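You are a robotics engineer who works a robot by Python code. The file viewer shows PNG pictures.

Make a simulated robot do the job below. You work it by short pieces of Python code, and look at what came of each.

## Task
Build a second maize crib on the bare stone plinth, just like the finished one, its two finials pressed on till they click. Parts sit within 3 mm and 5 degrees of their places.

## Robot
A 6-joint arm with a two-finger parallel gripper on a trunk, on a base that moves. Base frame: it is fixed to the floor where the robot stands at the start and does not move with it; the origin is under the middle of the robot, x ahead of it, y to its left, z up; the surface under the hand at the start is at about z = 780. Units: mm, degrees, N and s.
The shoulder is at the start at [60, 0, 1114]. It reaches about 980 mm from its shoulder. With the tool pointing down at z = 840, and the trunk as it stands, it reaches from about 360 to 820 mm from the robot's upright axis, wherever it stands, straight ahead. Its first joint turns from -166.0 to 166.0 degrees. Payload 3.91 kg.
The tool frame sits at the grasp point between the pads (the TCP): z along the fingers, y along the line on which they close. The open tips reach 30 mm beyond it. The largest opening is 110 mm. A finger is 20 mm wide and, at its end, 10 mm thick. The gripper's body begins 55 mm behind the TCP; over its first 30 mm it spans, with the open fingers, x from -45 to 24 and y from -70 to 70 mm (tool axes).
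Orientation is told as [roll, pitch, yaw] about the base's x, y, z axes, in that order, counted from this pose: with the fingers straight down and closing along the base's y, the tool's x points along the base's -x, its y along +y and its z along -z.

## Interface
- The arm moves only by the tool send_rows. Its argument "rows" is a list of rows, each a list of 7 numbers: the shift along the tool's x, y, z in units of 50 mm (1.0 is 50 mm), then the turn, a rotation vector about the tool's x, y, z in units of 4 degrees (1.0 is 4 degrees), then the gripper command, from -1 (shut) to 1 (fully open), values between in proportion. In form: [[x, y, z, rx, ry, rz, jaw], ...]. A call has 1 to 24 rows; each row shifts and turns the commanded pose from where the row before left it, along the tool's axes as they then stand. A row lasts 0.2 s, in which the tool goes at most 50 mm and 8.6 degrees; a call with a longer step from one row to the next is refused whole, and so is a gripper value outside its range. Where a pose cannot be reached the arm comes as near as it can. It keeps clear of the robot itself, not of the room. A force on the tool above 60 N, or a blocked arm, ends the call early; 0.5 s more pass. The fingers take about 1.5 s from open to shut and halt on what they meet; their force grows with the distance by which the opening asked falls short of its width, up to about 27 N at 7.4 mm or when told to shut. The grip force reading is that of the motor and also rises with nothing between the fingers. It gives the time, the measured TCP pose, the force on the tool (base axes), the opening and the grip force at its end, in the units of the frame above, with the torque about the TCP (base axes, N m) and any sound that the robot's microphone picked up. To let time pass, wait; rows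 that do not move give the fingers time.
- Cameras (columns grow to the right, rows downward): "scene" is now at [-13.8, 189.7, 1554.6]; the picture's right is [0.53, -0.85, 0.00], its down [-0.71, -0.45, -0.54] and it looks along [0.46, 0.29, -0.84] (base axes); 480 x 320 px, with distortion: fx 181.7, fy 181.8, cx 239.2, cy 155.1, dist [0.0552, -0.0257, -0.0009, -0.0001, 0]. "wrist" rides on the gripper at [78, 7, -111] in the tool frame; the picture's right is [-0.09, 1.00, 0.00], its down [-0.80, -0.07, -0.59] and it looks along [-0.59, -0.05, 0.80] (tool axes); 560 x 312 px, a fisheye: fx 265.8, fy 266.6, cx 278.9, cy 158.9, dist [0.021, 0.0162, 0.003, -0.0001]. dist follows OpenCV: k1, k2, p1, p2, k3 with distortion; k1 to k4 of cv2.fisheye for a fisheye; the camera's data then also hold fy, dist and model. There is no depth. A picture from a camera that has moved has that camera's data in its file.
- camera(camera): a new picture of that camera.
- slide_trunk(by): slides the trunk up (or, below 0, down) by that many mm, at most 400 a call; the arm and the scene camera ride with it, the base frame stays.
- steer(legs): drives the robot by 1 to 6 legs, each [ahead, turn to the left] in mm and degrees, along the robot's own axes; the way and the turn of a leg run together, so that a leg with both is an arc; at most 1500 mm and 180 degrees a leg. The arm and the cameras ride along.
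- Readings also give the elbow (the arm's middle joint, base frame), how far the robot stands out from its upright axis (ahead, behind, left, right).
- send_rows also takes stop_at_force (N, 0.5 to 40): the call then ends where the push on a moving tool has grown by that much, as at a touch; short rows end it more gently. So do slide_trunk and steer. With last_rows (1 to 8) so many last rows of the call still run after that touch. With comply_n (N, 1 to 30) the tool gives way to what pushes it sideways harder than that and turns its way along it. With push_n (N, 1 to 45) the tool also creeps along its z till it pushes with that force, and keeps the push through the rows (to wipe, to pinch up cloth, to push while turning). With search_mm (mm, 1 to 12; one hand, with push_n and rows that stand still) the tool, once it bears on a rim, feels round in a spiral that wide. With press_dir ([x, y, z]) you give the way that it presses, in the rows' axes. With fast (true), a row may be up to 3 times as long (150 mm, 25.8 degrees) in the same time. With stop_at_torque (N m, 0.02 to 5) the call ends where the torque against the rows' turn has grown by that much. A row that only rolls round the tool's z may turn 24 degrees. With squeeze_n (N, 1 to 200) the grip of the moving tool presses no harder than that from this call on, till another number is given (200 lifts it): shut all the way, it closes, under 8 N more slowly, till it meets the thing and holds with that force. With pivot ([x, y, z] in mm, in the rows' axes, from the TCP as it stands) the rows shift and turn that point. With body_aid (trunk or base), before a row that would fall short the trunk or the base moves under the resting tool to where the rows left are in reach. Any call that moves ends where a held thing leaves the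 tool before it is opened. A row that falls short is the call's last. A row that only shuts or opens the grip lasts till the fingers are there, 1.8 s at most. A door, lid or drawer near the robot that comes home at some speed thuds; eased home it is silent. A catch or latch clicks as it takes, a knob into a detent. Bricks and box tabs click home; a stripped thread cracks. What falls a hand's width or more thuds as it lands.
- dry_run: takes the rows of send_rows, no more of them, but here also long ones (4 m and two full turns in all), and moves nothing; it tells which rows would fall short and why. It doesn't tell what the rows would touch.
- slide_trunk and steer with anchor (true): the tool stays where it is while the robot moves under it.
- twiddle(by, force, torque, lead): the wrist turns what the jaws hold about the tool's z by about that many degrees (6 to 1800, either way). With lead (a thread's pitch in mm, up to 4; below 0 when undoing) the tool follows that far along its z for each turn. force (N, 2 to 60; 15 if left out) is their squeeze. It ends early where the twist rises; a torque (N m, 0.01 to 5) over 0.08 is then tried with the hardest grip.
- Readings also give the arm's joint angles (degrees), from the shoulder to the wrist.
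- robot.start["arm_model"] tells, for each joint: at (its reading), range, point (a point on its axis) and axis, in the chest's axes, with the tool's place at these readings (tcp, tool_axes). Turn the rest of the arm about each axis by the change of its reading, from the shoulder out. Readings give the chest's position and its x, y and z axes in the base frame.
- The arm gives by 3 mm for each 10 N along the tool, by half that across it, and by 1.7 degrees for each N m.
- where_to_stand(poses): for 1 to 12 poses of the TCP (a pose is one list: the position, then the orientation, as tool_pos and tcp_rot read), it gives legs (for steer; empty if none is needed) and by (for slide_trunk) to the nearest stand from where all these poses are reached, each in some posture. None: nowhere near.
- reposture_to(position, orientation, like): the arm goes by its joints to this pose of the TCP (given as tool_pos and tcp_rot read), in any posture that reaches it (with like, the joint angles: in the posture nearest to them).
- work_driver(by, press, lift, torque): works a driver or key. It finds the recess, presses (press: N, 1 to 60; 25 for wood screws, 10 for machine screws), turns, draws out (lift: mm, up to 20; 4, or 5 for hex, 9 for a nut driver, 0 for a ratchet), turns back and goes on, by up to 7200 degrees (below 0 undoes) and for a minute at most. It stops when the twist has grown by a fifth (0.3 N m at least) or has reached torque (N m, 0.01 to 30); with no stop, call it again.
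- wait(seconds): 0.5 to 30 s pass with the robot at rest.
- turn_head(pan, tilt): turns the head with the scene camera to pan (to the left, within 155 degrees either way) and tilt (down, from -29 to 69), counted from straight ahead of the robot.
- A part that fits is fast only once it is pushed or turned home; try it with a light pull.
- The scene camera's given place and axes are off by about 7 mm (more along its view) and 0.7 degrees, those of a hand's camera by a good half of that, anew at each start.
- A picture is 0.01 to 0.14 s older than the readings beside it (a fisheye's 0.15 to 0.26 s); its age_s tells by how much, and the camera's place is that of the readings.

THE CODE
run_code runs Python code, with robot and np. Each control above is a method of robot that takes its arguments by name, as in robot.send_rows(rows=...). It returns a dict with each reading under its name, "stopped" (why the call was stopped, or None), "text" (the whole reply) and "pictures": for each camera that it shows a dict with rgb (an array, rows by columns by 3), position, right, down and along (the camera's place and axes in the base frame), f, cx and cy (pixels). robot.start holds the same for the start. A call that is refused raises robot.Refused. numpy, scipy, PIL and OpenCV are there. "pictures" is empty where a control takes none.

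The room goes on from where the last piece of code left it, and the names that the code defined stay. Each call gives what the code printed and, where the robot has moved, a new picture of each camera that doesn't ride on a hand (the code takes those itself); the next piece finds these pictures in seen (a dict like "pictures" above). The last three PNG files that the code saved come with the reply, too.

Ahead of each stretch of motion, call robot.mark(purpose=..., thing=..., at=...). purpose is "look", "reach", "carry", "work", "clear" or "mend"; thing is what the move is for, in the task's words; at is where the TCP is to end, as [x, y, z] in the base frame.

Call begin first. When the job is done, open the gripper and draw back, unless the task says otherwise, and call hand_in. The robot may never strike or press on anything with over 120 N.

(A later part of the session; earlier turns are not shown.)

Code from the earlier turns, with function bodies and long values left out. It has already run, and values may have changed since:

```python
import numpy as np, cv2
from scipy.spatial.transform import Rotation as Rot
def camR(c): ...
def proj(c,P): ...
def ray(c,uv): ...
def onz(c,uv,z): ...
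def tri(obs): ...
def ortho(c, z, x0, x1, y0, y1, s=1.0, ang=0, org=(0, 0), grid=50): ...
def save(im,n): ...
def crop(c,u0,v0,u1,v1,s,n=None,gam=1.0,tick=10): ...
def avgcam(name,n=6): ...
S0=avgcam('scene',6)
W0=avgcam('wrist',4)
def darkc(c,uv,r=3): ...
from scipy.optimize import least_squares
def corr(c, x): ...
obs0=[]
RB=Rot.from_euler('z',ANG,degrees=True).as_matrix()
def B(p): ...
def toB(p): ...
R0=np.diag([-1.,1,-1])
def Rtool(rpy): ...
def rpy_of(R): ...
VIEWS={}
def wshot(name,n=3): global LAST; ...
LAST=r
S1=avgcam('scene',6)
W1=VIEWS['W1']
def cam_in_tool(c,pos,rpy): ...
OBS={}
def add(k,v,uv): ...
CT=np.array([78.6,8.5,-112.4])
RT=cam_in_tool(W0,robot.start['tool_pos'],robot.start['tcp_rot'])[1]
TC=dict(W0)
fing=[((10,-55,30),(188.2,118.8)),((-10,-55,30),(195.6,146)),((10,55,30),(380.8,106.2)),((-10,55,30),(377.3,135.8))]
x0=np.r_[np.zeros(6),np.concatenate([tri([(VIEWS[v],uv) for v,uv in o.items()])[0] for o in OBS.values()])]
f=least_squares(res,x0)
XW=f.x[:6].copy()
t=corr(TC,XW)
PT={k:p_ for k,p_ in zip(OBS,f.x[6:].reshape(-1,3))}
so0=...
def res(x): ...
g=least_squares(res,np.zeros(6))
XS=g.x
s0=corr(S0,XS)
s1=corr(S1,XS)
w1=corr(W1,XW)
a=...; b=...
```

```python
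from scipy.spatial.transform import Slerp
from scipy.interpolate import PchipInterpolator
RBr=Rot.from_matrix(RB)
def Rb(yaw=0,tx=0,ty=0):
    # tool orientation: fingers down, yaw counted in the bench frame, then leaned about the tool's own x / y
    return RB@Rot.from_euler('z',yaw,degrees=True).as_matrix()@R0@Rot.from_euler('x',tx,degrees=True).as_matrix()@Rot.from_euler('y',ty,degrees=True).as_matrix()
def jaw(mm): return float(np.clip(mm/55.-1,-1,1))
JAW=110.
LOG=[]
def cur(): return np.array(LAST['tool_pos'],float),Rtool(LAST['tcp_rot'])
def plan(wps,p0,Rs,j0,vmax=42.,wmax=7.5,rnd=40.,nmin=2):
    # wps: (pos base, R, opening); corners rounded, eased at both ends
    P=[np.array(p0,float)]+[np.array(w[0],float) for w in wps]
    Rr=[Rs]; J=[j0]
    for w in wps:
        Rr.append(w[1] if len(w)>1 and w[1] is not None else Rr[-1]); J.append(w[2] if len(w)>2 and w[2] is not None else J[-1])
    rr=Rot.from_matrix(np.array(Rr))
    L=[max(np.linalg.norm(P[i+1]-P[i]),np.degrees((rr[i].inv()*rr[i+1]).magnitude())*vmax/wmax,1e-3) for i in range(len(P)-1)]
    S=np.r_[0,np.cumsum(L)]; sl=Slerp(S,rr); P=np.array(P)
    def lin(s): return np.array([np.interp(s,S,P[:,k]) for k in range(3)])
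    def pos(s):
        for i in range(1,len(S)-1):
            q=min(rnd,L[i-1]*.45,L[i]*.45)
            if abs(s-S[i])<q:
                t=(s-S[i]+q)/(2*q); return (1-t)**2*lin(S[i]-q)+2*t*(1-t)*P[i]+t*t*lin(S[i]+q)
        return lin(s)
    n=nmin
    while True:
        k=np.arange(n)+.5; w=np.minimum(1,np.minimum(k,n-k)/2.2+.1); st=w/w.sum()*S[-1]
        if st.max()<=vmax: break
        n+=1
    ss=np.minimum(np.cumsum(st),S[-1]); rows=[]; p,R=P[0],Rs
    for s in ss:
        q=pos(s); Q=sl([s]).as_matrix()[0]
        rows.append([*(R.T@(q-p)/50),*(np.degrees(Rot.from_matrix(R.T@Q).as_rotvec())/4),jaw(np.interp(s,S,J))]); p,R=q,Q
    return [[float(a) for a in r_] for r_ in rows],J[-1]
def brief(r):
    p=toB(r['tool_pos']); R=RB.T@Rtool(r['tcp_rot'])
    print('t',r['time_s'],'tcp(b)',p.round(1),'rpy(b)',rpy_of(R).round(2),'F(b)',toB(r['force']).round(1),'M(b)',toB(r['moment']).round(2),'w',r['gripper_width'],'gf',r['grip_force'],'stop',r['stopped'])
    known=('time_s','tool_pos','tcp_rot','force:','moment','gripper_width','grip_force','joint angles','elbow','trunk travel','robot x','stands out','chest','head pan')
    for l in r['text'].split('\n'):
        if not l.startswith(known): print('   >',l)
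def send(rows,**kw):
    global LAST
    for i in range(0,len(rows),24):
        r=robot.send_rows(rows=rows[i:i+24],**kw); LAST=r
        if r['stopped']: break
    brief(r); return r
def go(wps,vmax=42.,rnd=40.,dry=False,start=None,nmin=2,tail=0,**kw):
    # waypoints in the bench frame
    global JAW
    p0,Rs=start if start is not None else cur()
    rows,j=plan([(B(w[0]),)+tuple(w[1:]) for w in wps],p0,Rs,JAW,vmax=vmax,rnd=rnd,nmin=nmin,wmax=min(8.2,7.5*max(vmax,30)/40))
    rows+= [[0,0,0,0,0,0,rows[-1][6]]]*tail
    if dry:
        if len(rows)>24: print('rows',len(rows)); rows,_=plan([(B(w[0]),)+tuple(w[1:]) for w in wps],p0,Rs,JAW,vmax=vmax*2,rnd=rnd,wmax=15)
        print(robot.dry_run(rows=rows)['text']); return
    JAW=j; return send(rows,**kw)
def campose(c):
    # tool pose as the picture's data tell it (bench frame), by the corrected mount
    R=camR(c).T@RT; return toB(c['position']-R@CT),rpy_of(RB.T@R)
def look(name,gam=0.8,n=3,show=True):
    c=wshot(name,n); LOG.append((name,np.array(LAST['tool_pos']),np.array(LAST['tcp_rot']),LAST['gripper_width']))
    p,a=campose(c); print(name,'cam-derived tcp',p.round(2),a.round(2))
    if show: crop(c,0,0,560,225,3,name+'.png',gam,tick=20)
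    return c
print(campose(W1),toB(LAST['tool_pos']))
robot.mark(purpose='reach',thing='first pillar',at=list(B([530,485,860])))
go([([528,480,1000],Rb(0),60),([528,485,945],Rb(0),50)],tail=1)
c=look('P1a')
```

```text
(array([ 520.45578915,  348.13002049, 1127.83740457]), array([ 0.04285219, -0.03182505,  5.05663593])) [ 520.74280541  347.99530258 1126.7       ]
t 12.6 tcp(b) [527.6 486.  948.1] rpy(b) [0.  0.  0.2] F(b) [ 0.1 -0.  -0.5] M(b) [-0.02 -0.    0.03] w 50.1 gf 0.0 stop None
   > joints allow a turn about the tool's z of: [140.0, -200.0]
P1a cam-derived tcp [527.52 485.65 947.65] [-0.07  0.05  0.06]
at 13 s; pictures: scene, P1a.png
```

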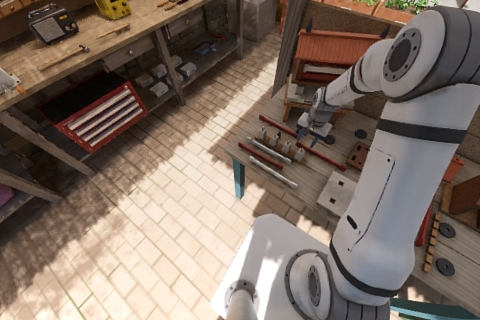

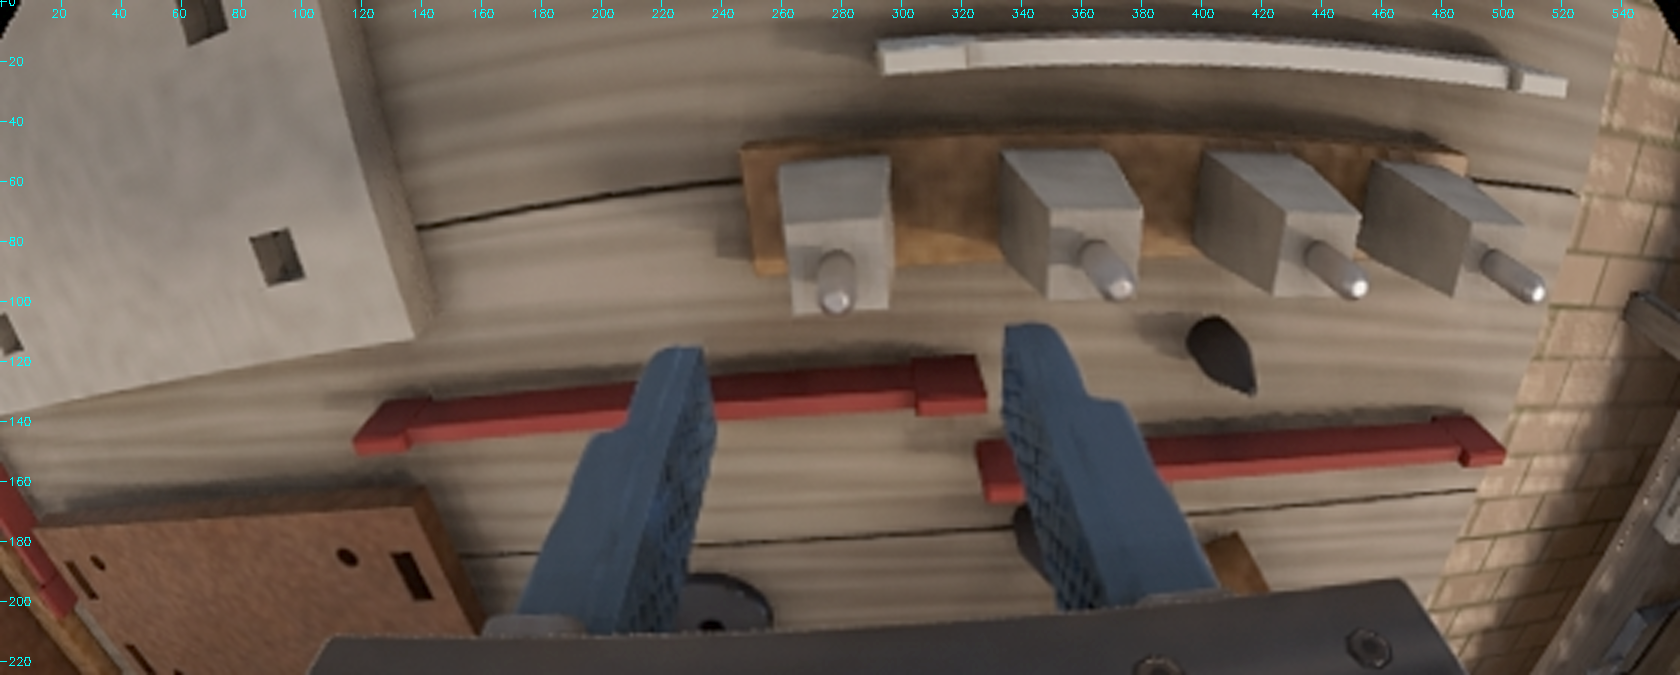

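```python
from scipy.ndimage import map_coordinates, gaussian_filter1d
def Rz(a): return Rot.from_euler('z',a,degrees=True).as_matrix()
def seg(a,b,n,m=0.12):
    a=np.array(a,float);b=np.array(b,float);t=np.linspace(m,1-m,n)[:,None]
    return a+(b-a)*t,np.tile((b-a)/np.linalg.norm(b-a),(n,1))
def rect(cu,cv,hu,hv,z,nu,nv,sides='nflr',m=0.15):
    o=[]
    if 'n' in sides:o.append(seg([cu-hu,cv-hv,z],[cu-hu,cv+hv,z],nv,m if nv<8 else .04))
    if 'f' in sides:o.append(seg([cu+hu,cv-hv,z],[cu+hu,cv+hv,z],nv,m if nv<8 else .04))
    if 'l' in sides:o.append(seg([cu-hu,cv+hv,z],[cu+hu,cv+hv,z],nu,m if nu<8 else .06))
    if 'r' in sides:o.append(seg([cu-hu,cv-hv,z],[cu+hu,cv-hv,z],nu,m if nu<8 else .06))
    return o
def circ(cu,cv,r,z,n,a0=0,a1=360):
    a=np.radians(np.linspace(a0,a1,n,endpoint=(a1-a0)<360))
    return [(np.stack([cu+r*np.cos(a),cv+r*np.sin(a),np.full(n,z)],1),np.stack([-np.sin(a),np.cos(a),0*a],1))]
def place(es,u,v,yaw,z=0):
    R=Rz(yaw); P=np.concatenate([e[0] for e in es])@R.T+[u,v,z]; T=np.concatenate([e[1] for e in es])@R.T
    return P,T
M={}   # model values, bench frame
def gmask(c):
    a=c['rgb'].astype(int); m=((a[...,2]-a[...,0])>17)&((a[...,2]-a[...,1])>6)&(a[...,1]-a[...,0]>6)
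    m=cv2.morphologyEx(m.astype(np.uint8),cv2.MORPH_OPEN,np.ones((3,3)))
    m[:95]=0
    m=cv2.morphologyEx(m,cv2.MORPH_CLOSE,np.ones((9,9)))
    cv2.fillPoly(m,[np.array([[60,311],[80,245],[100,204],[280,205],[400,195],[472,187],[502,238],[535,311]])],1)
    return cv2.dilate(m,np.ones((7,7)))>0
VP={}  # per-view pose noise
def wc(v,m=None):
    m=M if m is None else m
    c=VIEWS[v]; x=np.array([m['x%d'%i] for i in range(6)])
    c=corr(c,x)
    if v+'.0' in m: c=corr(c,np.array([m[v+'.%d'%i] for i in range(6)]))
    return c
for i in range(6): M['x%d'%i]=XW[i]
def measure(v,fn,k=3.,m=None,minc=5.):
    m=M if m is None else m
    c=wc(v,m); P,T=fn(m,c); uv=proj(c,P@RB.T); t=proj(c,(P+.3*T)@RB.T)-uv; t/=np.linalg.norm(t,axis=1,keepdims=True)+1e-12
    n=np.stack([-t[:,1],t[:,0]],1); s=np.arange(-k-2,k+2.01,.25)
    if 'mask' not in VIEWS[v]: VIEWS[v]['mask']=gmask(VIEWS[v])
    img=VIEWS[v]['rgb'].astype(float); prof=0
    for o in (-.7,0,.7):
        q=uv[:,None]+n[:,None]*s[None,:,None]+t[:,None]*o
        prof=prof+np.stack([map_coordinates(img[...,ch],[q[...,1],q[...,0]],order=3,mode='nearest') for ch in range(3)],-1)/3
    g=np.linalg.norm(gaussian_filter1d(prof,1.6,axis=1,order=1),axis=2)*4/1.732
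    ok=(uv[:,0]>3)&(uv[:,0]<556)&(uv[:,1]>2)&(uv[:,1]<309)
    iu=np.clip(uv.round().astype(int),0,[559,311]); ok&=~VIEWS[v]['mask'][iu[:,1],iu[:,0]]
    d=np.zeros(len(uv)); wt=np.zeros(len(uv))
    for i in np.where(ok)[0]:
        gi=g[i]; pk=[j for j in range(8,len(s)-8) if gi[j]>=gi[j-1] and gi[j]>gi[j+1] and gi[j]>minc]
        if not pk: continue
        j=max(pk,key=lambda j:gi[j]*np.exp(-.5*(s[j]/(k*.7))**2))
        d[i]=s[j]+.25*.5*(gi[j-1]-gi[j+1])/(gi[j-1]-2*gi[j]+gi[j+1]); wt[i]=min(1,gi[j]/14)
    return dict(v=v,fn=fn,q=uv+n*d[:,None],n=n,w=wt)
PRI={'x0':(0,4),'x1':(0,4),'x2':(0,8),'x3':(0,.35),'x4':(0,.35),'x5':(0,.35)}
def fit(items,free,ks=(3,2,1.5),extra=None,sig=.35,verb=True,minc=5.):
    for k in ks:
        ms=[measure(v,fn,k,minc=minc) for v,fn in items]
        def res(x):
            m=dict(M); m.update(zip(free,x)); cs={}; r=[]
            for e in ms:
                if e['v'] not in cs: cs[e['v']]=wc(e['v'],m)
                c=cs[e['v']]; P,_=e['fn'](m,c); z=((proj(c,P@RB.T)-e['q'])*e['n']).sum(1)/sig
                r.append(np.sign(z)*np.sqrt(2*np.log1p(z*z/2))*e['w'])
            r.append([(m[q]-PRI[q][0])/PRI[q][1] for q in free if q in PRI])
            r.append([(m[q]-M[q])/200 for q in free])
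            if extra: r.append(extra(m))
            return np.concatenate(r)
        f=least_squares(res,[M[q] for q in free],x_scale=1.,diff_step=None,max_nfev=25)
        M.update(zip(free,f.x))
    sd=np.sqrt(np.diag(np.linalg.inv(f.jac.T@f.jac)))
    if verb:
        print(' '.join('%s=%.2f(%.2f)'%(q,M[q],s_) for q,s_ in zip(free,sd) if not(q[-2:-1]=='.' and q[-1].isdigit())))
        o={}
        for e in ms:
            c=wc(e['v']); P,_=e['fn'](M,c); z=((proj(c,P@RB.T)-e['q'])*e['n']).sum(1)[e['w']>.3]
            o.setdefault(e['v'],[]).extend(z)
        print({v:(len(z),round(float(np.median(np.abs(z))),2)) for v,z in o.items() if len(z)})
    return ms
def draw(v,fns,box=(0,0,560,225),s=3,n=None,gam=.8,ms=None):
    c=wc(v); im=crop(VIEWS[v],*box,s,None,gam,tick=20 if s<6 else 10)
    for fn in fns:
        P=fn(M,c)[0] if callable(fn) else np.atleast_2d(np.array(fn,float))
        for q in proj(c,P@RB.T):
            if abs(q).max()<2000: cv2.circle(im,(int((q[0]-box[0]+.5)*s),int((q[1]-box[1]+.5)*s)),1,(0,255,0),-1)
    if n: save(im,n)
    return im
def addview(v,st=.5,sr=.06):
    for i in range(6): M[v+'.%d'%i]=0.; PRI[v+'.%d'%i]=(0,st if i<3 else sr)
    return [v+'.%d'%i for i in range(6)]
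def vk(*vs): return [v+'.%d'%i for v in vs for i in range(6)]
M.update(pl_u=468,pl_v=172,pl_a=0,pl_z=805,pl_hu=90,pl_hv=150,hs_u=47.5,hs_v=100,ph=10)
M.update(fl_u=703.5,fl_v=143.3,fl_a=0,fl_z=811.5,fl_hu=73.5,fl_hv=149.5,fh=5.7,sl_u=35,sl_v=131,sl_hu=14,sl_hv=5.7)
def plinth(m,c,outer='nflr',holes=((1,1),(1,-1),(-1,1),(-1,-1))):
    es=rect(0,0,m['pl_hu'],m['pl_hv'],0,14,22,outer)
    for a,b in holes: es+=rect(a*m['hs_u'],b*m['hs_v'],m['ph'],m['ph'],0,4,4,m=.2)
    return place(es,m['pl_u'],m['pl_v'],m['pl_a'],m['pl_z'])
def floor_es(m,outer='flr'):
    es=rect(0,0,m['fl_hu'],m['fl_hv'],0,12,22,outer)
    for a in(1,-1):
        for b in (1,-1): es+=circ(a*m['hs_u'],b*m['hs_v'],m['fh'],0,10)+rect(a*m['sl_u'],b*m['sl_v'],m['sl_hu'],m['sl_hv'],0,4,2,m=.28)
    return es
def floor(m,c,outer='fl'): return place(floor_es(m,outer),m['fl_u'],m['fl_v'],m['fl_a'],m['fl_z'])
def disc(k):
    def fn(m,c):
        p=toB(c['position']); a=np.degrees(np.arctan2(m[k+'_v']-p[1],m[k+'_u']-p[0]))
        return place(circ(0,0,m['d_r'],0,16,a-80,a+80)+circ(0,0,m['d_r'],-m['d_t'],14,a+110,a+250)+circ(0,0,m['d_h'],0,5,a+110,a+250),m[k+'_u'],m[k+'_v'],0,m.get(k+'_z',m['d_z']))
    return fn
M.update(d_r=29,d_t=8,d_z=790,d_h=5.5)
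for k in ('d1','d2','d3','d4'): M[k+'_u'],M[k+'_v']=toB(PT[k])[:2]
for v in ('W0','W1','P1a'): addview(v)
draw('P1a',[plinth,floor,disc('d4')],n='c1.png'); draw('W1',[plinth,floor]+[disc('d%d'%i) for i in (1,2,3,4)],n='c2.png')
crop(VIEWS['P1a'],240,35,400,115,9,'c3.png',.8)
```

```text
at 13 s; pictures: c1.png, c2.png, c3.png
```

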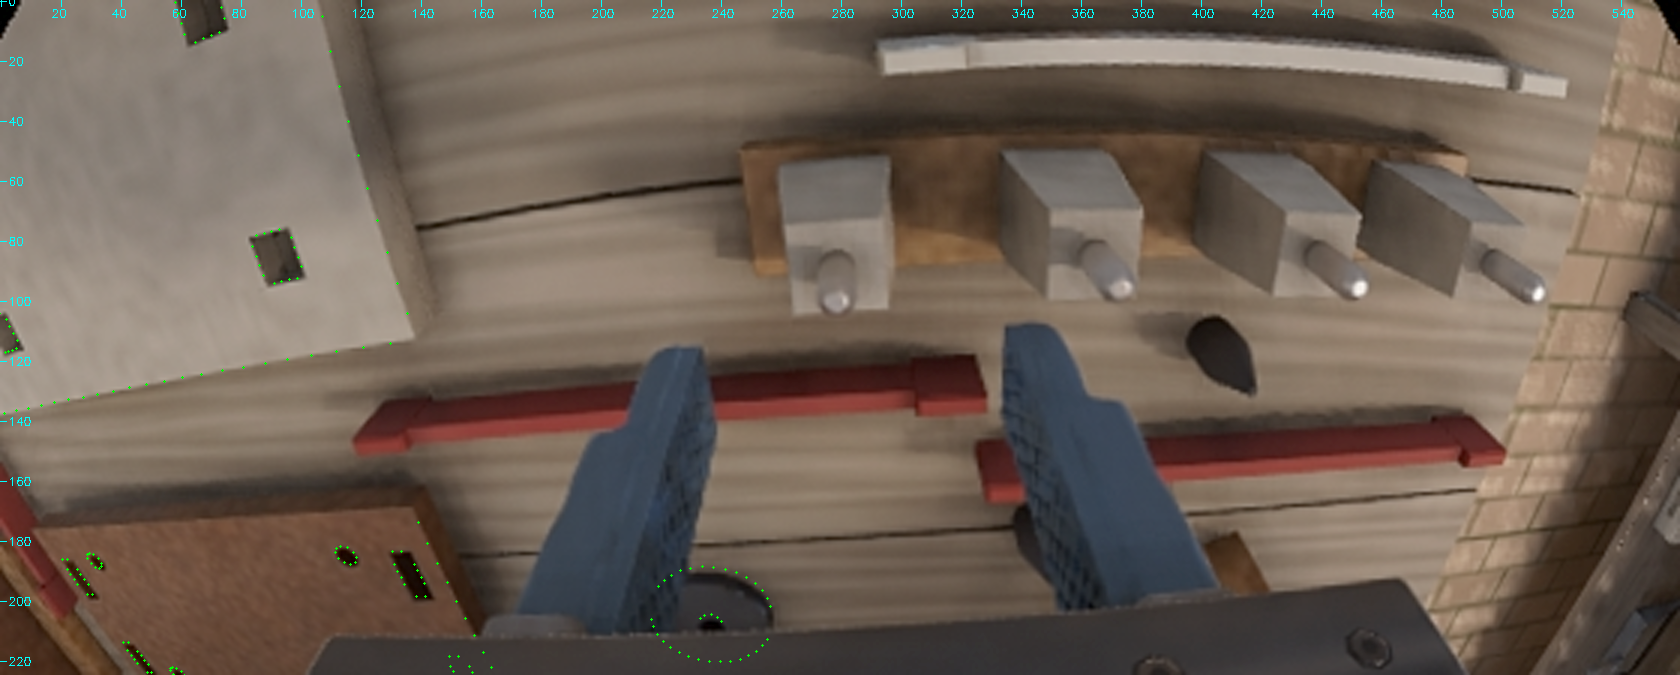

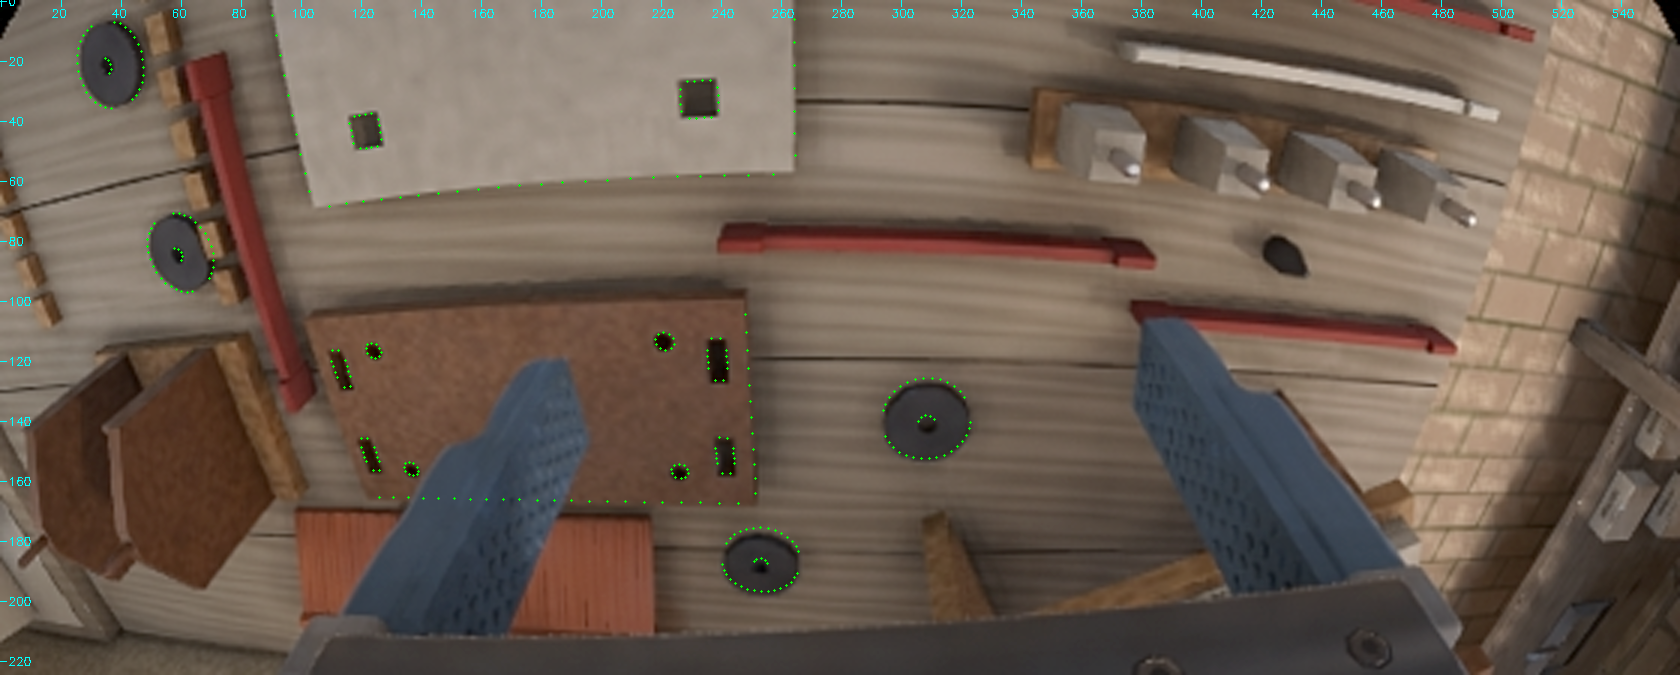

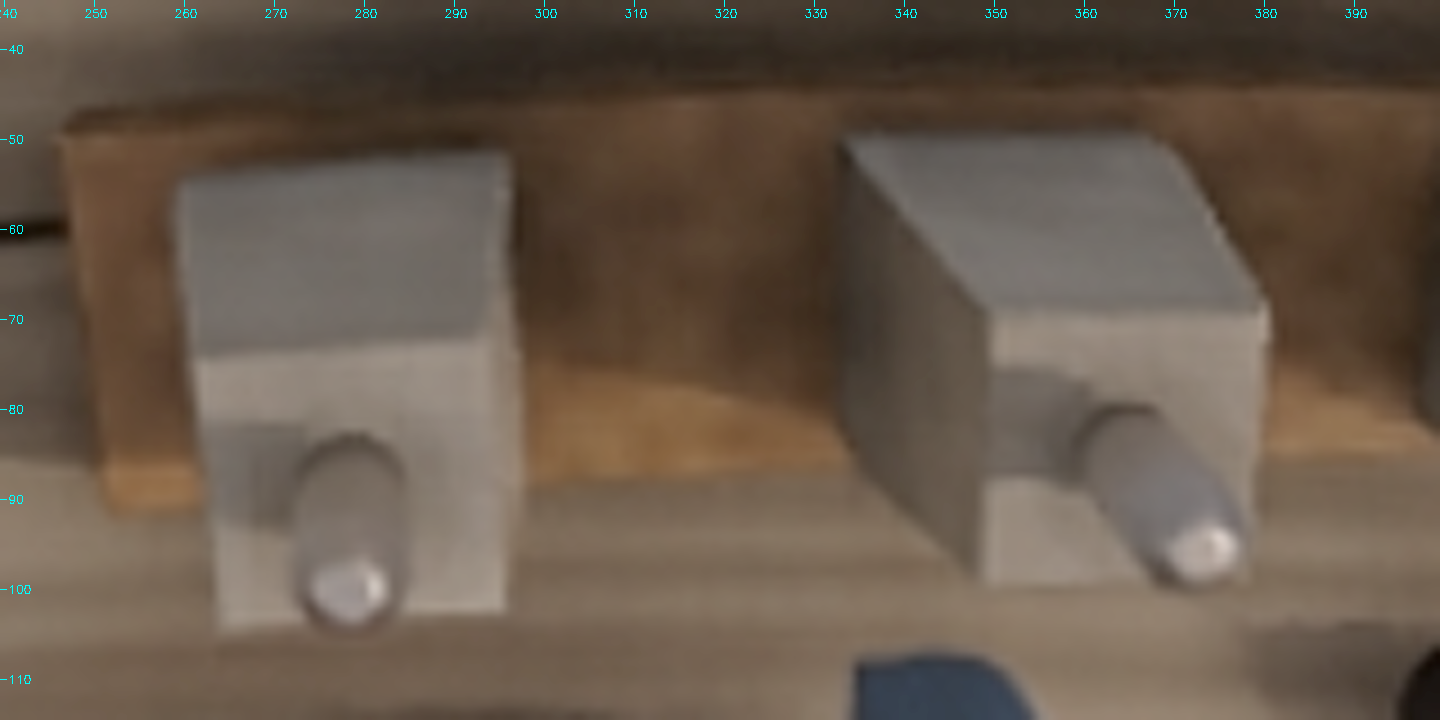

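```python
w=wc('P1a'); w1=wc('W1')
for a,b in [((261.2,74.3),(364.3,42.5)),((263.6,104.5),(362.5,59.5)),((259,54.5),(353.5,33.5)),((296,51.3),(373.5,35)),((349.3,69.3),(408,48)),((348.7,99.3),(405.3,63.5)),((333,49.5),(394,38)),((278.2,99.8),(377.2,56)),((373,95.5),(421,61))]:
    P,e=tri([(w,a),(w1,b)]); print(toB(P).round(1),e)
def pillar(k):
    def fn(m,c):
        p=toB(c['position']); t,b,zt,zb=m['p_t'],m['p_b'],m['p_zt'],m['p_zb']
        s=-1 if p[1]<m[k+'_v'] else 1
        es=rect(0,0,t,t,zt,5,5,'nlr')+[seg([t,-t,zt],[t,-t*.5,zt],2),seg([t,t,zt],[t,t*.5,zt],2)]+rect(0,0,b,b,zb,5,5,'n')
        es+=[seg([-t,q*t,zt],[-b,q*b,zb],6) for q in (1,-1)]
        if abs(p[1]-m[k+'_v'])>40: es+=[seg([t,s*t,zt],[b,s*b,zb],6),seg([-b,s*b,zb],[b,s*b,zb],5)]
        return place(es,m[k+'_u'],m[k+'_v'],m[k+'_a'])
    return fn
```

```text
[517.1 468.7 849.7] [array([-0.37, -0.63]), array([0.12, 0.38])]
[542.1 468.3 852.9] [array([-0.29, -0.35]), array([0.1 , 0.23])]
[512.5 464.1 802.2] [array([-0.26, -0.42]), array([0.08, 0.29])]
[512.  498.8 801. ] [array([-0.41, -0.68]), array([0.15, 0.44])]
[515.8 537.3 854.7] [array([-0.12,  0.28]), array([ 0.05, -0.12])]
[540.5 537.4 855.9] [array([-0.32, -0.12]), array([0.14, 0.09])]
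[511.1 533.1 806.9] [array([-0.2 ,  0.13]), array([ 0.09, -0.04])]
[529.  481.4 876.1] [array([-0.19, -0.12]), array([0.06, 0.09])]
[527.4 549.4 880.2] [array([-0.16,  0.19]), array([ 0.06, -0.07])]
at 13 s; pictures: none, as the robot has not moved
```

```python
M.update(p_t=12.6,p_b=17.5,p_zt=853.5,p_zb=804,d_t=5.5,d_r=28.5)
for k,(u,v) in {'p1':(529.5,481.3),'p2':(528.4,550),'p3':(527.5,619),'p4':(526.7,688)}.items(): M[k+'_u']=u;M[k+'_v']=v;M[k+'_a']=.8; PRI[k+'_a']=(0.8,2)
def fingers(m):
    t=corr(TC,np.array([m['x%d'%i] for i in range(6)]))
    o=[]
    for P_,uv in fing: o.append((proj(t,np.array([P_[0]*m['f_w']/10,P_[1],m['f_z']],float))-uv)/.7)
    return np.concatenate(o)
M.update(f_w=10,f_z=30); PRI.update(f_w=(10,.5),f_z=(30,1.5))
ITEMS=[('W0',lambda m,c:plinth(m,c,'fr',((1,-1),))),('W1',lambda m,c:plinth(m,c,'flr',((1,1),(1,-1)))),('P1a',lambda m,c:plinth(m,c,'fl',((1,1),(-1,1)))),
 ('W0',floor),('W1',floor),('P1a',lambda m,c:floor(m,c,''))]+[(v,disc(d)) for v in('W0','W1') for d in('d1','d2','d3','d4')]+[(v,pillar(p)) for v in('W1','P1a') for p in('p1','p2','p3','p4')]
FREE=['x%d'%i for i in range(6)]+vk('W0','W1','P1a')+'f_w f_z pl_u pl_v pl_a pl_z pl_hu pl_hv hs_u hs_v ph fl_u fl_v fl_a fl_z fl_hu fl_hv fh sl_u sl_v sl_hu sl_hv d_r d_t d_z d_h p_t p_b p_zt p_zb'.split()+[d+s for d in('d1','d2','d3','d4') for s in('_u','_v')]+[d+s for d in('p1','p2','p3','p4') for s in('_u','_v','_a')]
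import time; t0=time.time()
ms=fit(ITEMS,FREE,ks=(2.5,1.5),extra=fingers); print(time.time()-t0)
print(np.array([M[k] for k in vk('W0','W1','P1a')]).reshape(-1,6).round(2), fingers(M).round(1))
draw('P1a',[pillar(p) for p in('p1','p2','p3','p4')],(240,35,530,115),6,'c1.png')
```

```text
x0=-4.83(0.27) x1=-1.27(0.90) x2=12.07(1.30) x3=0.40(0.07) x4=0.03(0.06) x5=-0.53(0.07) f_w=9.64(0.21) f_z=29.56(1.45) pl_u=467.64(0.56) pl_v=170.60(0.43) pl_a=0.07(0.08) pl_z=802.45(1.68) pl_hu=89.87(0.20) pl_hv=149.89(0.22) hs_u=47.89(0.11) hs_v=99.80(0.15) ph=10.31(0.07) fl_u=705.14(0.77) fl_v=141.68(0.49) fl_a=0.03(0.08) fl_z=808.66(1.68) fl_hu=74.80(0.34) fl_hv=149.41(0.31) fh=5.55(0.08) sl_u=34.94(0.15) sl_v=131.83(0.19) sl_hu=15.09(0.14) sl_hv=6.06(0.10) d_r=28.95(0.13) d_t=7.66(0.39) d_z=787.47(1.74) d_h=5.57(0.20) p_t=13.04(0.06) p_b=17.79(0.08) p_zt=849.04(1.72) p_zb=800.05(1.80) d1_u=580.92(0.83) d1_v=-125.87(0.69) d2_u=438.90(0.77) d2_v=-142.02(0.71) d3_u=856.11(1.10) d3_v=288.77(0.64) d4_u=727.78(0.86) d4_v=404.57(0.59) p1_u=530.49(0.61) p1_v=481.42(0.51) p1_a=0.11(0.35) p2_u=530.44(0.65) p2_v=551.35(0.62) p2_a=0.14(0.31) p3_u=530.31(0.69) p3_v=621.40(0.79) p3_a=0.15(0.31) p4_u=530.27(0.75) p4_v=691.31(0.98) p4_a=-0.13(0.36)
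{'W0': (251, 0.09), 'W1': (488, 0.12), 'P1a': (280, 0.1)}
25.393781900405884
[[-0.15  0.04 -0.22 -0.01 -0.03  0.05]
 [ 0.18  0.52  0.84 -0.    0.04 -0.06]
 [-0.15 -0.51 -0.58  0.02 -0.01  0.02]] [-0.2  0.2  0.5  1.1  0.1 -0.5 -0.2 -0.9]
at 13 s; pictures: c1.png
```

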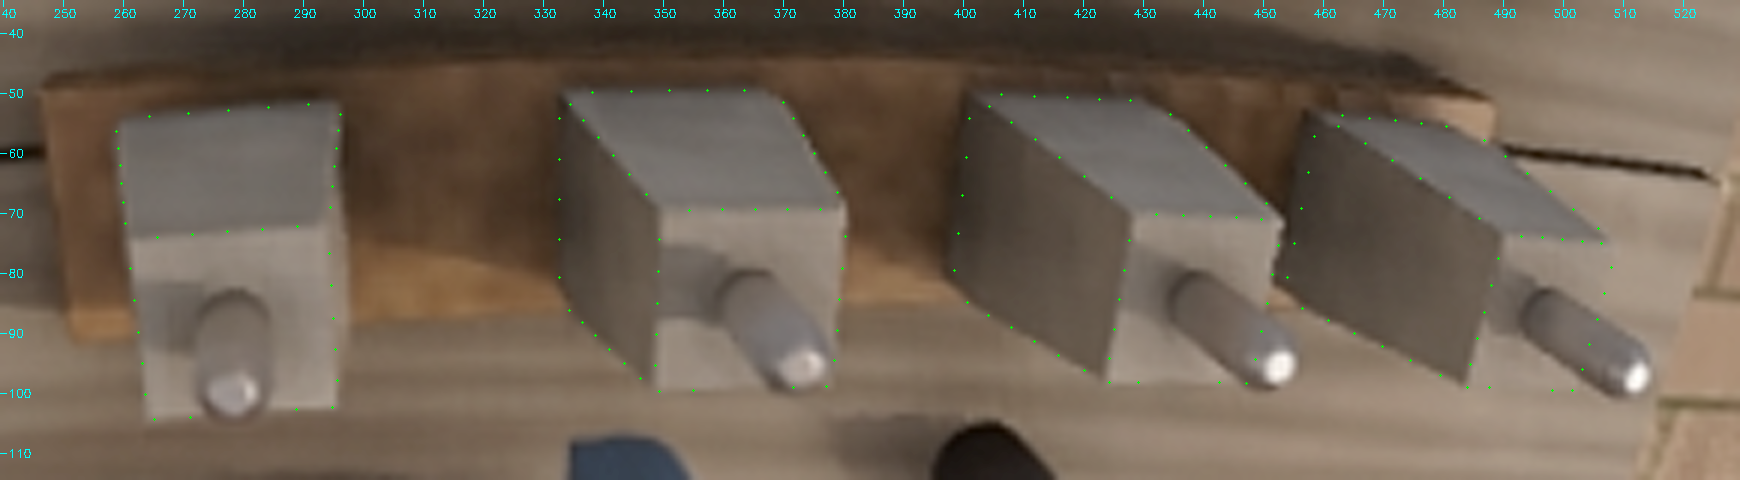

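```python
def tool_of(v):
    c=wc(v); t=corr(TC,np.array([M['x%d'%i] for i in range(6)]))
    R=camR(c).T@camR(t); return c['position']-R@t['position'],R
def showtool(v):
    p,R=tool_of(v); print(v,'tool',toB(p).round(2),rpy_of(RB.T@R).round(2))
def grip(mm,**kw):
    global JAW; JAW=mm
    return send([[0,0,0,0,0,0,jaw(mm)]],**kw)
showtool('P1a')
robot.mark(purpose='reach',thing='first pillar',at=list(B([530.5,481.4,859])))
go([([530.5,481.4,905],Rb(0),46),([530.5,481.4,859],Rb(0),44)],vmax=28,start=tool_of('P1a'))
grip(0)
c=look('P1b'); addview('P1b')
```

```text
P1a tool [526.72 485.54 947.79] [-0.07  0.07  0.04]
t 14.2 tcp(b) [532.2 481.5 856.6] rpy(b) [0.  0.1 0.2] F(b) [0.2 0.5 0.4] M(b) [ 0.03  0.03 -0.01] w 45.1 gf 0.0 stop None
   > joints allow a turn about the tool's z of: [140.0, -200.0]
t 14.9 tcp(b) [532.3 481.6 856.9] rpy(b) [0.  0.1 0.2] F(b) [ 0.2  0.2 -0.1] M(b) [-0.01 -0.04 -0.03] w 29.8 gf 27.0 stop None
   > mean force: [0.02, -0.17, -0.1]
   > joints allow a turn about the tool's z of: [140.0, -200.0]
P1b cam-derived tcp [531.97 481.12 857.44] [-0.06  0.12  0.04]
at 15 s; pictures: scene, P1b.png
```

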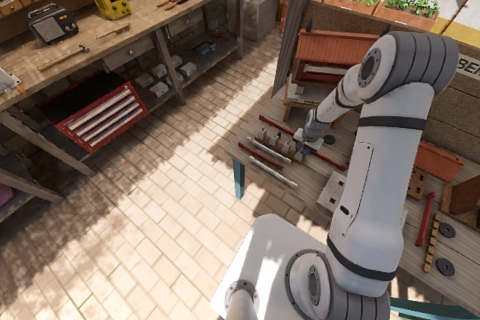

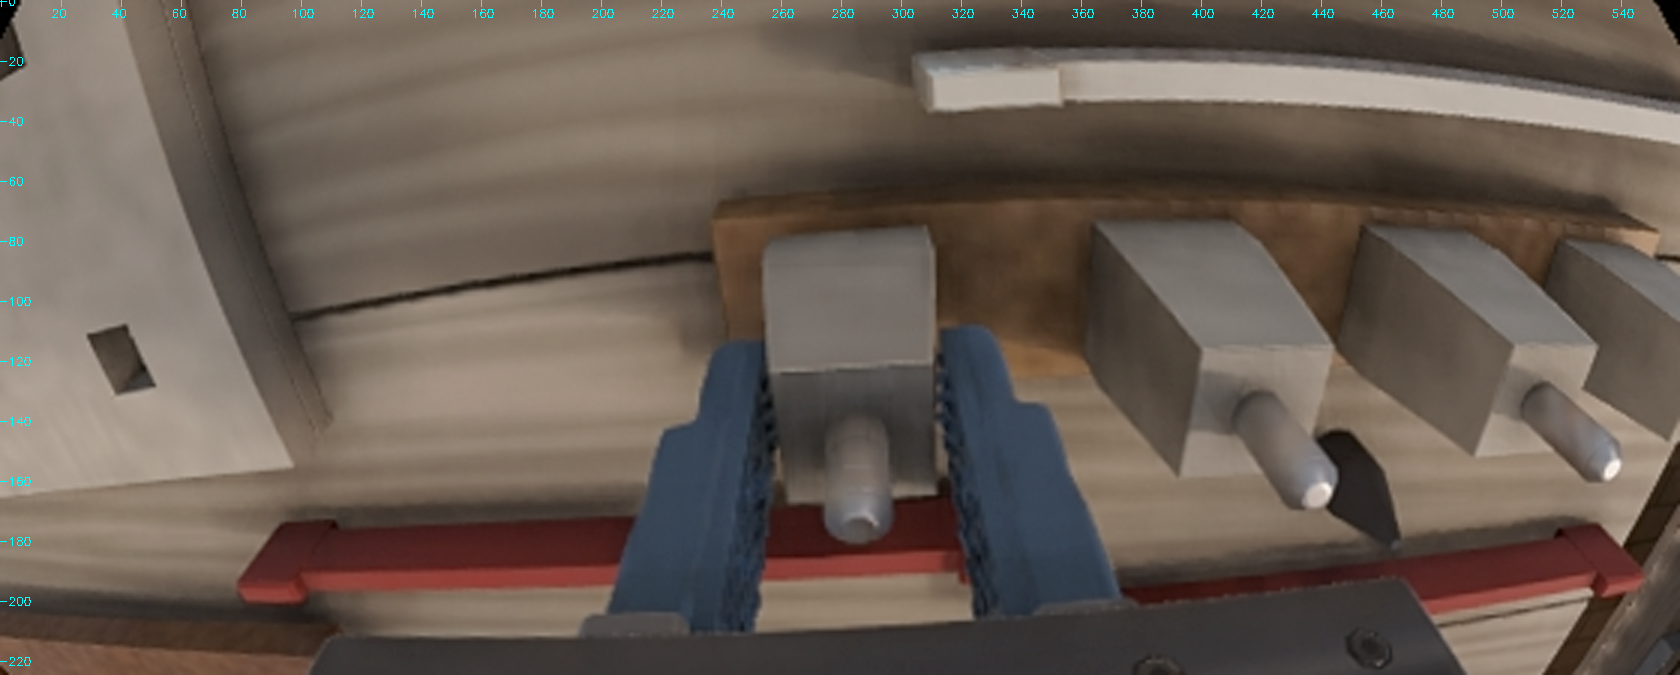

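```python
HE=['x%d'%i for i in range(6)]
def pil_in(k):
    def fn(m,c):
        t,b,zt,zb=m['p_t'],m['p_b'],m['p_zt'],m['p_zb']
        es=rect(0,0,t,t,zt,5,7,'n')+[seg([t,-t*.85,zt],[t,-t*.55,zt],2),seg([t,t*.85,zt],[t,t*.55,zt],2)]+rect(0,0,b,b,zb,5,7,'n')
        es+=[seg([-(t+b)/2,q*(t+b)/2,(zt+zb)/2],[-b,q*b,zb],6) for q in (1,-1)]
        return place(es,m[k+'_u'],m[k+'_v'],m[k+'_a'])
    return fn
ITEMS+=[('P1b',lambda m,c:plinth(m,c,'fl',((1,1),))),('P1b',pillar('p2')),('P1b',pillar('p3'))]
FREE+=vk('P1b')
ms=fit(ITEMS,FREE,ks=(2.5,1.5),extra=fingers)
print(np.array([M[k] for k in vk('W0','W1','P1a','P1b')]).reshape(-1,6).round(2), fingers(M).round(1))
for s in('_u','_v','_a'): M['h'+s]=M['p1'+s]
fit([('P1b',pil_in('h'))],['h_u','h_v','h_a'])
showtool('P1a');showtool('P1b')
draw('P1b',[pil_in('h'),pillar('p2')],(230,55,460,190),7,'c1.png')
```

```text
x0=-4.81(0.26) x1=-1.23(0.90) x2=12.09(1.30) x3=0.41(0.06) x4=0.02(0.06) x5=-0.52(0.06) f_w=9.64(0.21) f_z=29.57(1.45) pl_u=467.68(0.52) pl_v=170.68(0.41) pl_a=0.05(0.08) pl_z=802.28(1.62) pl_hu=89.89(0.17) pl_hv=149.95(0.18) hs_u=47.91(0.10) hs_v=99.83(0.13) ph=10.30(0.06) fl_u=705.26(0.69) fl_v=141.71(0.46) fl_a=0.02(0.08) fl_z=808.44(1.63) fl_hu=74.83(0.33) fl_hv=149.47(0.29) fh=5.55(0.08) sl_u=34.95(0.15) sl_v=131.87(0.17) sl_hu=15.09(0.14) sl_hv=6.06(0.10) d_r=28.96(0.13) d_t=7.66(0.39) d_z=787.24(1.67) d_h=5.57(0.20) p_t=13.06(0.05) p_b=17.80(0.07) p_zt=849.09(1.64) p_zb=799.38(1.70) d1_u=580.93(0.80) d1_v=-125.93(0.65) d2_u=438.85(0.75) d2_v=-142.08(0.67) d3_u=856.29(0.95) d3_v=288.81(0.59) d4_u=727.96(0.74) d4_v=404.70(0.51) p1_u=530.61(0.52) p1_v=481.59(0.41) p1_a=0.09(0.34) p2_u=530.49(0.55) p2_v=551.53(0.48) p2_a=0.42(0.20) p3_u=530.45(0.59) p3_v=621.53(0.63) p3_a=0.25(0.22) p4_u=530.41(0.64) p4_v=691.45(0.78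) p4_a=-0.17(0.35)
{'W0': (251, 0.1), 'W1': (491, 0.12), 'P1a': (281, 0.1), 'P1b': (118, 0.12)}
[[-0.18  0.04 -0.21 -0.02 -0.03  0.05]
 [ 0.25  0.6   0.88 -0.01  0.05 -0.06]
 [-0.01 -0.46 -0.49  0.02 -0.    0.02]
 [-0.2  -0.11 -0.12  0.01 -0.02  0.01]] [-0.3  0.2  0.5  1.1  0.1 -0.5 -0.2 -1. ]
h_u=531.00(0.07) h_v=480.87(0.18) h_a=0.96(0.58)
{'P1b': (28, 0.37)}
P1a tool [526.82 485.69 947.74] [-0.07  0.07  0.05]
P1b tool [531.77 480.9  857.47] [-0.07  0.14  0.03]
at 15 s; pictures: c1.png
```

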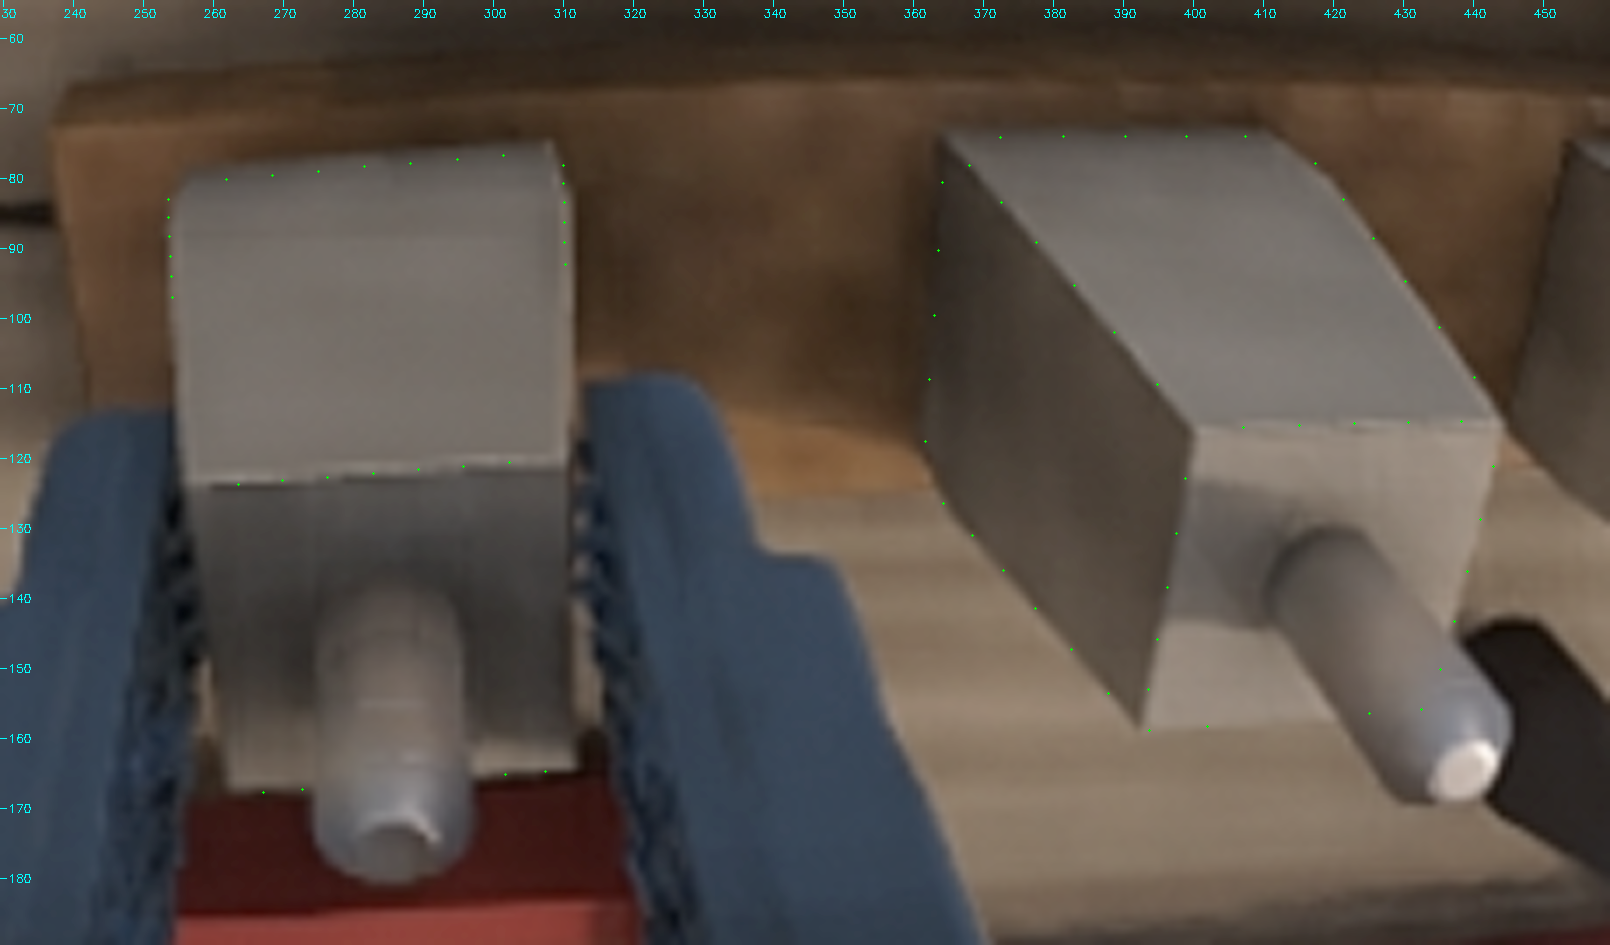

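```python
CMD=[B([531.8,480.9,856.2]),Rb(0.05)]
def send(rows,**kw):
    global LAST,CMD
    for i in range(0,len(rows),24):
        r=robot.send_rows(rows=rows[i:i+24],**kw); LAST=r
        if r['stopped'] or 'push_n' in kw or 'comply_n' in kw: CMD=list(cur())
        else:
            p,R=CMD
            for w in rows[i:i+24]:
                p=p+R@np.array(w[:3])*50; R=R@Rot.from_rotvec(np.radians(np.array(w[3:6])*4)).as_matrix()
            CMD=[p,R]
        if r['stopped']: break
    brief(r); print('   cmd',toB(CMD[0]).round(1),rpy_of(RB.T@CMD[1]).round(2)); return r
_go=go
def go(wps,start=None,**kw): return _go(wps,start=CMD if start is None else start,**kw)
def cb(): return toB(CMD[0])
def hole(a,b): return np.array([M['pl_u'],M['pl_v'],0])+Rz(M['pl_a'])@[a*M['hs_u'],b*M['hs_v'],0]
h=hole(1,-1); print(h)
robot.mark(purpose='carry',thing='first pillar',at=list(B([h[0]+1,h[1],860])))
c0=cb()
go([(c0+[0,0,28],),(c0+[0,-15,62],),([h[0]+1,h[1]+25,915],),([h[0]+1,h[1],890],)],rnd=30,tail=1)
c=look('P1c'); addview('P1c')
```

```text
[515.66649767  70.89539352   0.        ]
t 18.1 tcp(b) [515.9  72.2 890.1] rpy(b) [-0.1  0.1  0.2] F(b) [-1.1  1.1 -1.7] M(b) [-0.01 -0.01 -0.01] w 29.8 gf 27.0 stop None
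   > joints allow a turn about the tool's z of: [190.0, -150.0]
   cmd [516.7  70.9 890. ] [0.   0.   0.05]
P1c cam-derived tcp [515.61  71.97 888.34] [-0.13  0.21  0.1 ]
at 18 s; pictures: scene, P1c.png
```

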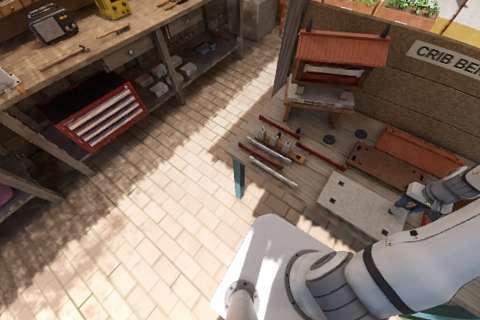

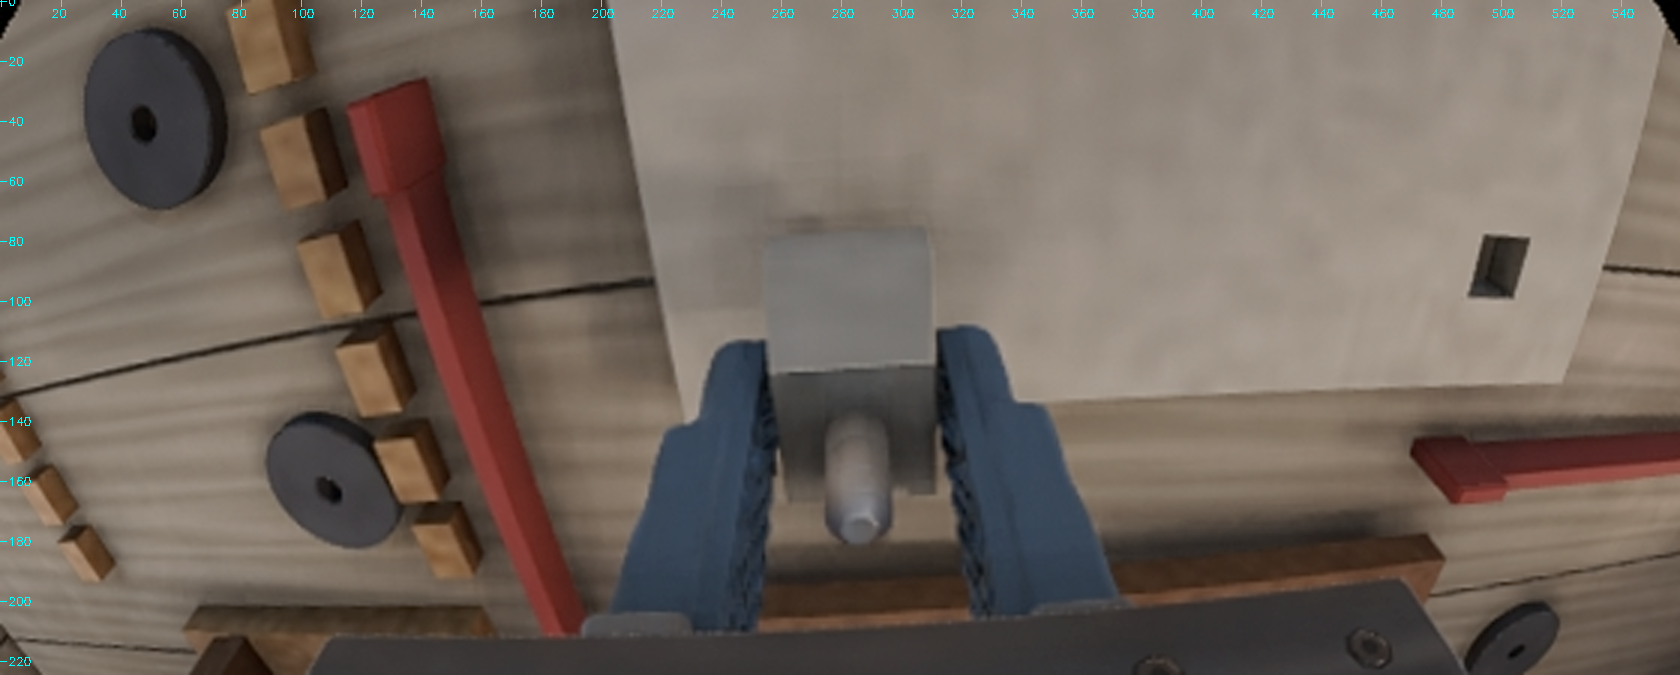

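```python
def maskrect(v,*boxes):
    if 'mask' not in VIEWS[v]: VIEWS[v]['mask']=gmask(VIEWS[v])
    for u0,v0,u1,v1 in boxes: VIEWS[v]['mask'][v0:v1,u0:u1]=True
maskrect('P1c',(250,68,316,210))
ITEMS+=[('P1c',lambda m,c:plinth(m,c,'flr',((1,1),))),('P1c',disc('d1')),('P1c',disc('d2'))]
FREE+=vk('P1c')
ms=fit(ITEMS,FREE,ks=(2.5,1.5),extra=fingers)
print(np.array([M[k] for k in vk('W0','W1','P1a','P1b','P1c')]).reshape(-1,6).round(2))
fit([('P1b',pil_in('h'))],['h_u','h_v','h_a'])
showtool('P1b');showtool('P1c'); print(hole(1,-1))
```

```text
x0=-4.99(0.25) x1=-1.37(0.90) x2=12.03(1.30) x3=0.36(0.05) x4=0.09(0.05) x5=-0.51(0.06) f_w=9.65(0.21) f_z=29.58(1.45) pl_u=468.01(0.46) pl_v=170.77(0.36) pl_a=0.07(0.07) pl_z=801.64(1.59) pl_hu=89.96(0.15) pl_hv=149.85(0.16) hs_u=47.96(0.10) hs_v=99.80(0.12) ph=10.29(0.05) fl_u=705.72(0.59) fl_v=141.94(0.42) fl_a=0.04(0.07) fl_z=808.07(1.60) fl_hu=74.92(0.32) fl_hv=149.52(0.28) fh=5.56(0.08) sl_u=34.98(0.15) sl_v=131.89(0.16) sl_hu=15.11(0.14) sl_hv=6.07(0.10) d_r=28.87(0.10) d_t=8.00(0.28) d_z=786.93(1.62) d_h=5.66(0.14) p_t=13.07(0.05) p_b=17.80(0.07) p_zt=848.94(1.63) p_zb=799.34(1.68) d1_u=581.49(0.66) d1_v=-125.87(0.55) d2_u=439.43(0.61) d2_v=-142.01(0.57) d3_u=856.99(0.82) d3_v=289.27(0.54) d4_u=728.41(0.67) d4_v=405.14(0.48) p1_u=530.66(0.51) p1_v=481.82(0.40) p1_a=0.08(0.34) p2_u=530.50(0.55) p2_v=551.77(0.47) p2_a=0.47(0.20) p3_u=530.44(0.59) p3_v=621.84(0.61) p3_a=0.31(0.21) p4_u=530.35(0.64) p4_v=691.82(0.75) p4_a=-0.10(0.35)
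{'W0': (251, 0.1), 'W1': (492, 0.12), 'P1a': (280, 0.1), 'P1b': (118, 0.14), 'P1c': (114, 0.07)}
[[ 0.06 -0.11  0.19 -0.02 -0.07  0.03]
 [ 0.32  0.53  1.03  0.01  0.04 -0.09]
 [ 0.17 -0.6  -0.35  0.02 -0.   -0.  ]
 [ 0.01 -0.17  0.12  0.02  0.   -0.  ]
 [-0.63  0.36 -0.98 -0.01  0.03  0.07]]
h_u=531.01(0.07) h_v=481.14(0.18) h_a=1.00(0.58)
{'P1b': (28, 0.39)}
P1b tool [531.87 481.14 857.22] [-0.06  0.14  0.04]
P1c tool [515.3   71.44 889.36] [-0.06  0.19  0.06]
[516.08774315  71.02905227   0.        ]
at 18 s; pictures: none, as the robot has not moved
```

```python
c0=cb()
r=go([(c0+[1.8,-.4,-5],),(c0+[1.8,-.4,-32],)],vmax=6,rnd=3,stop_at_force=8)
c=look('P1d'); addview('P1d')
```

```text
t 20.2 tcp(b) [518.5  70.2 865. ] rpy(b) [-0.1  0.1  0.2] F(b) [-1.1 -0.4 -0.6] M(b) [-0.05  0.01 -0.02] w 29.8 gf 27.0 stop stopped in row 8: the force on the tool changed by as much as was asked; the commanded pose now lies on the row's line, as far along as the tool got
   > joints allow a turn about the tool's z of: [190.0, -150.0]
   > stopped in row 8: the force on the tool changed by as much as was asked; the commanded pose now lies on the row's line, as far along as the tool got
   cmd [518.5  70.2 865. ] [-0.1  0.1  0.2]
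P1d cam-derived tcp [516.9   71.72 864.52] [-0.09  0.22  0.02]
at 20 s; pictures: scene, P1d.png
```

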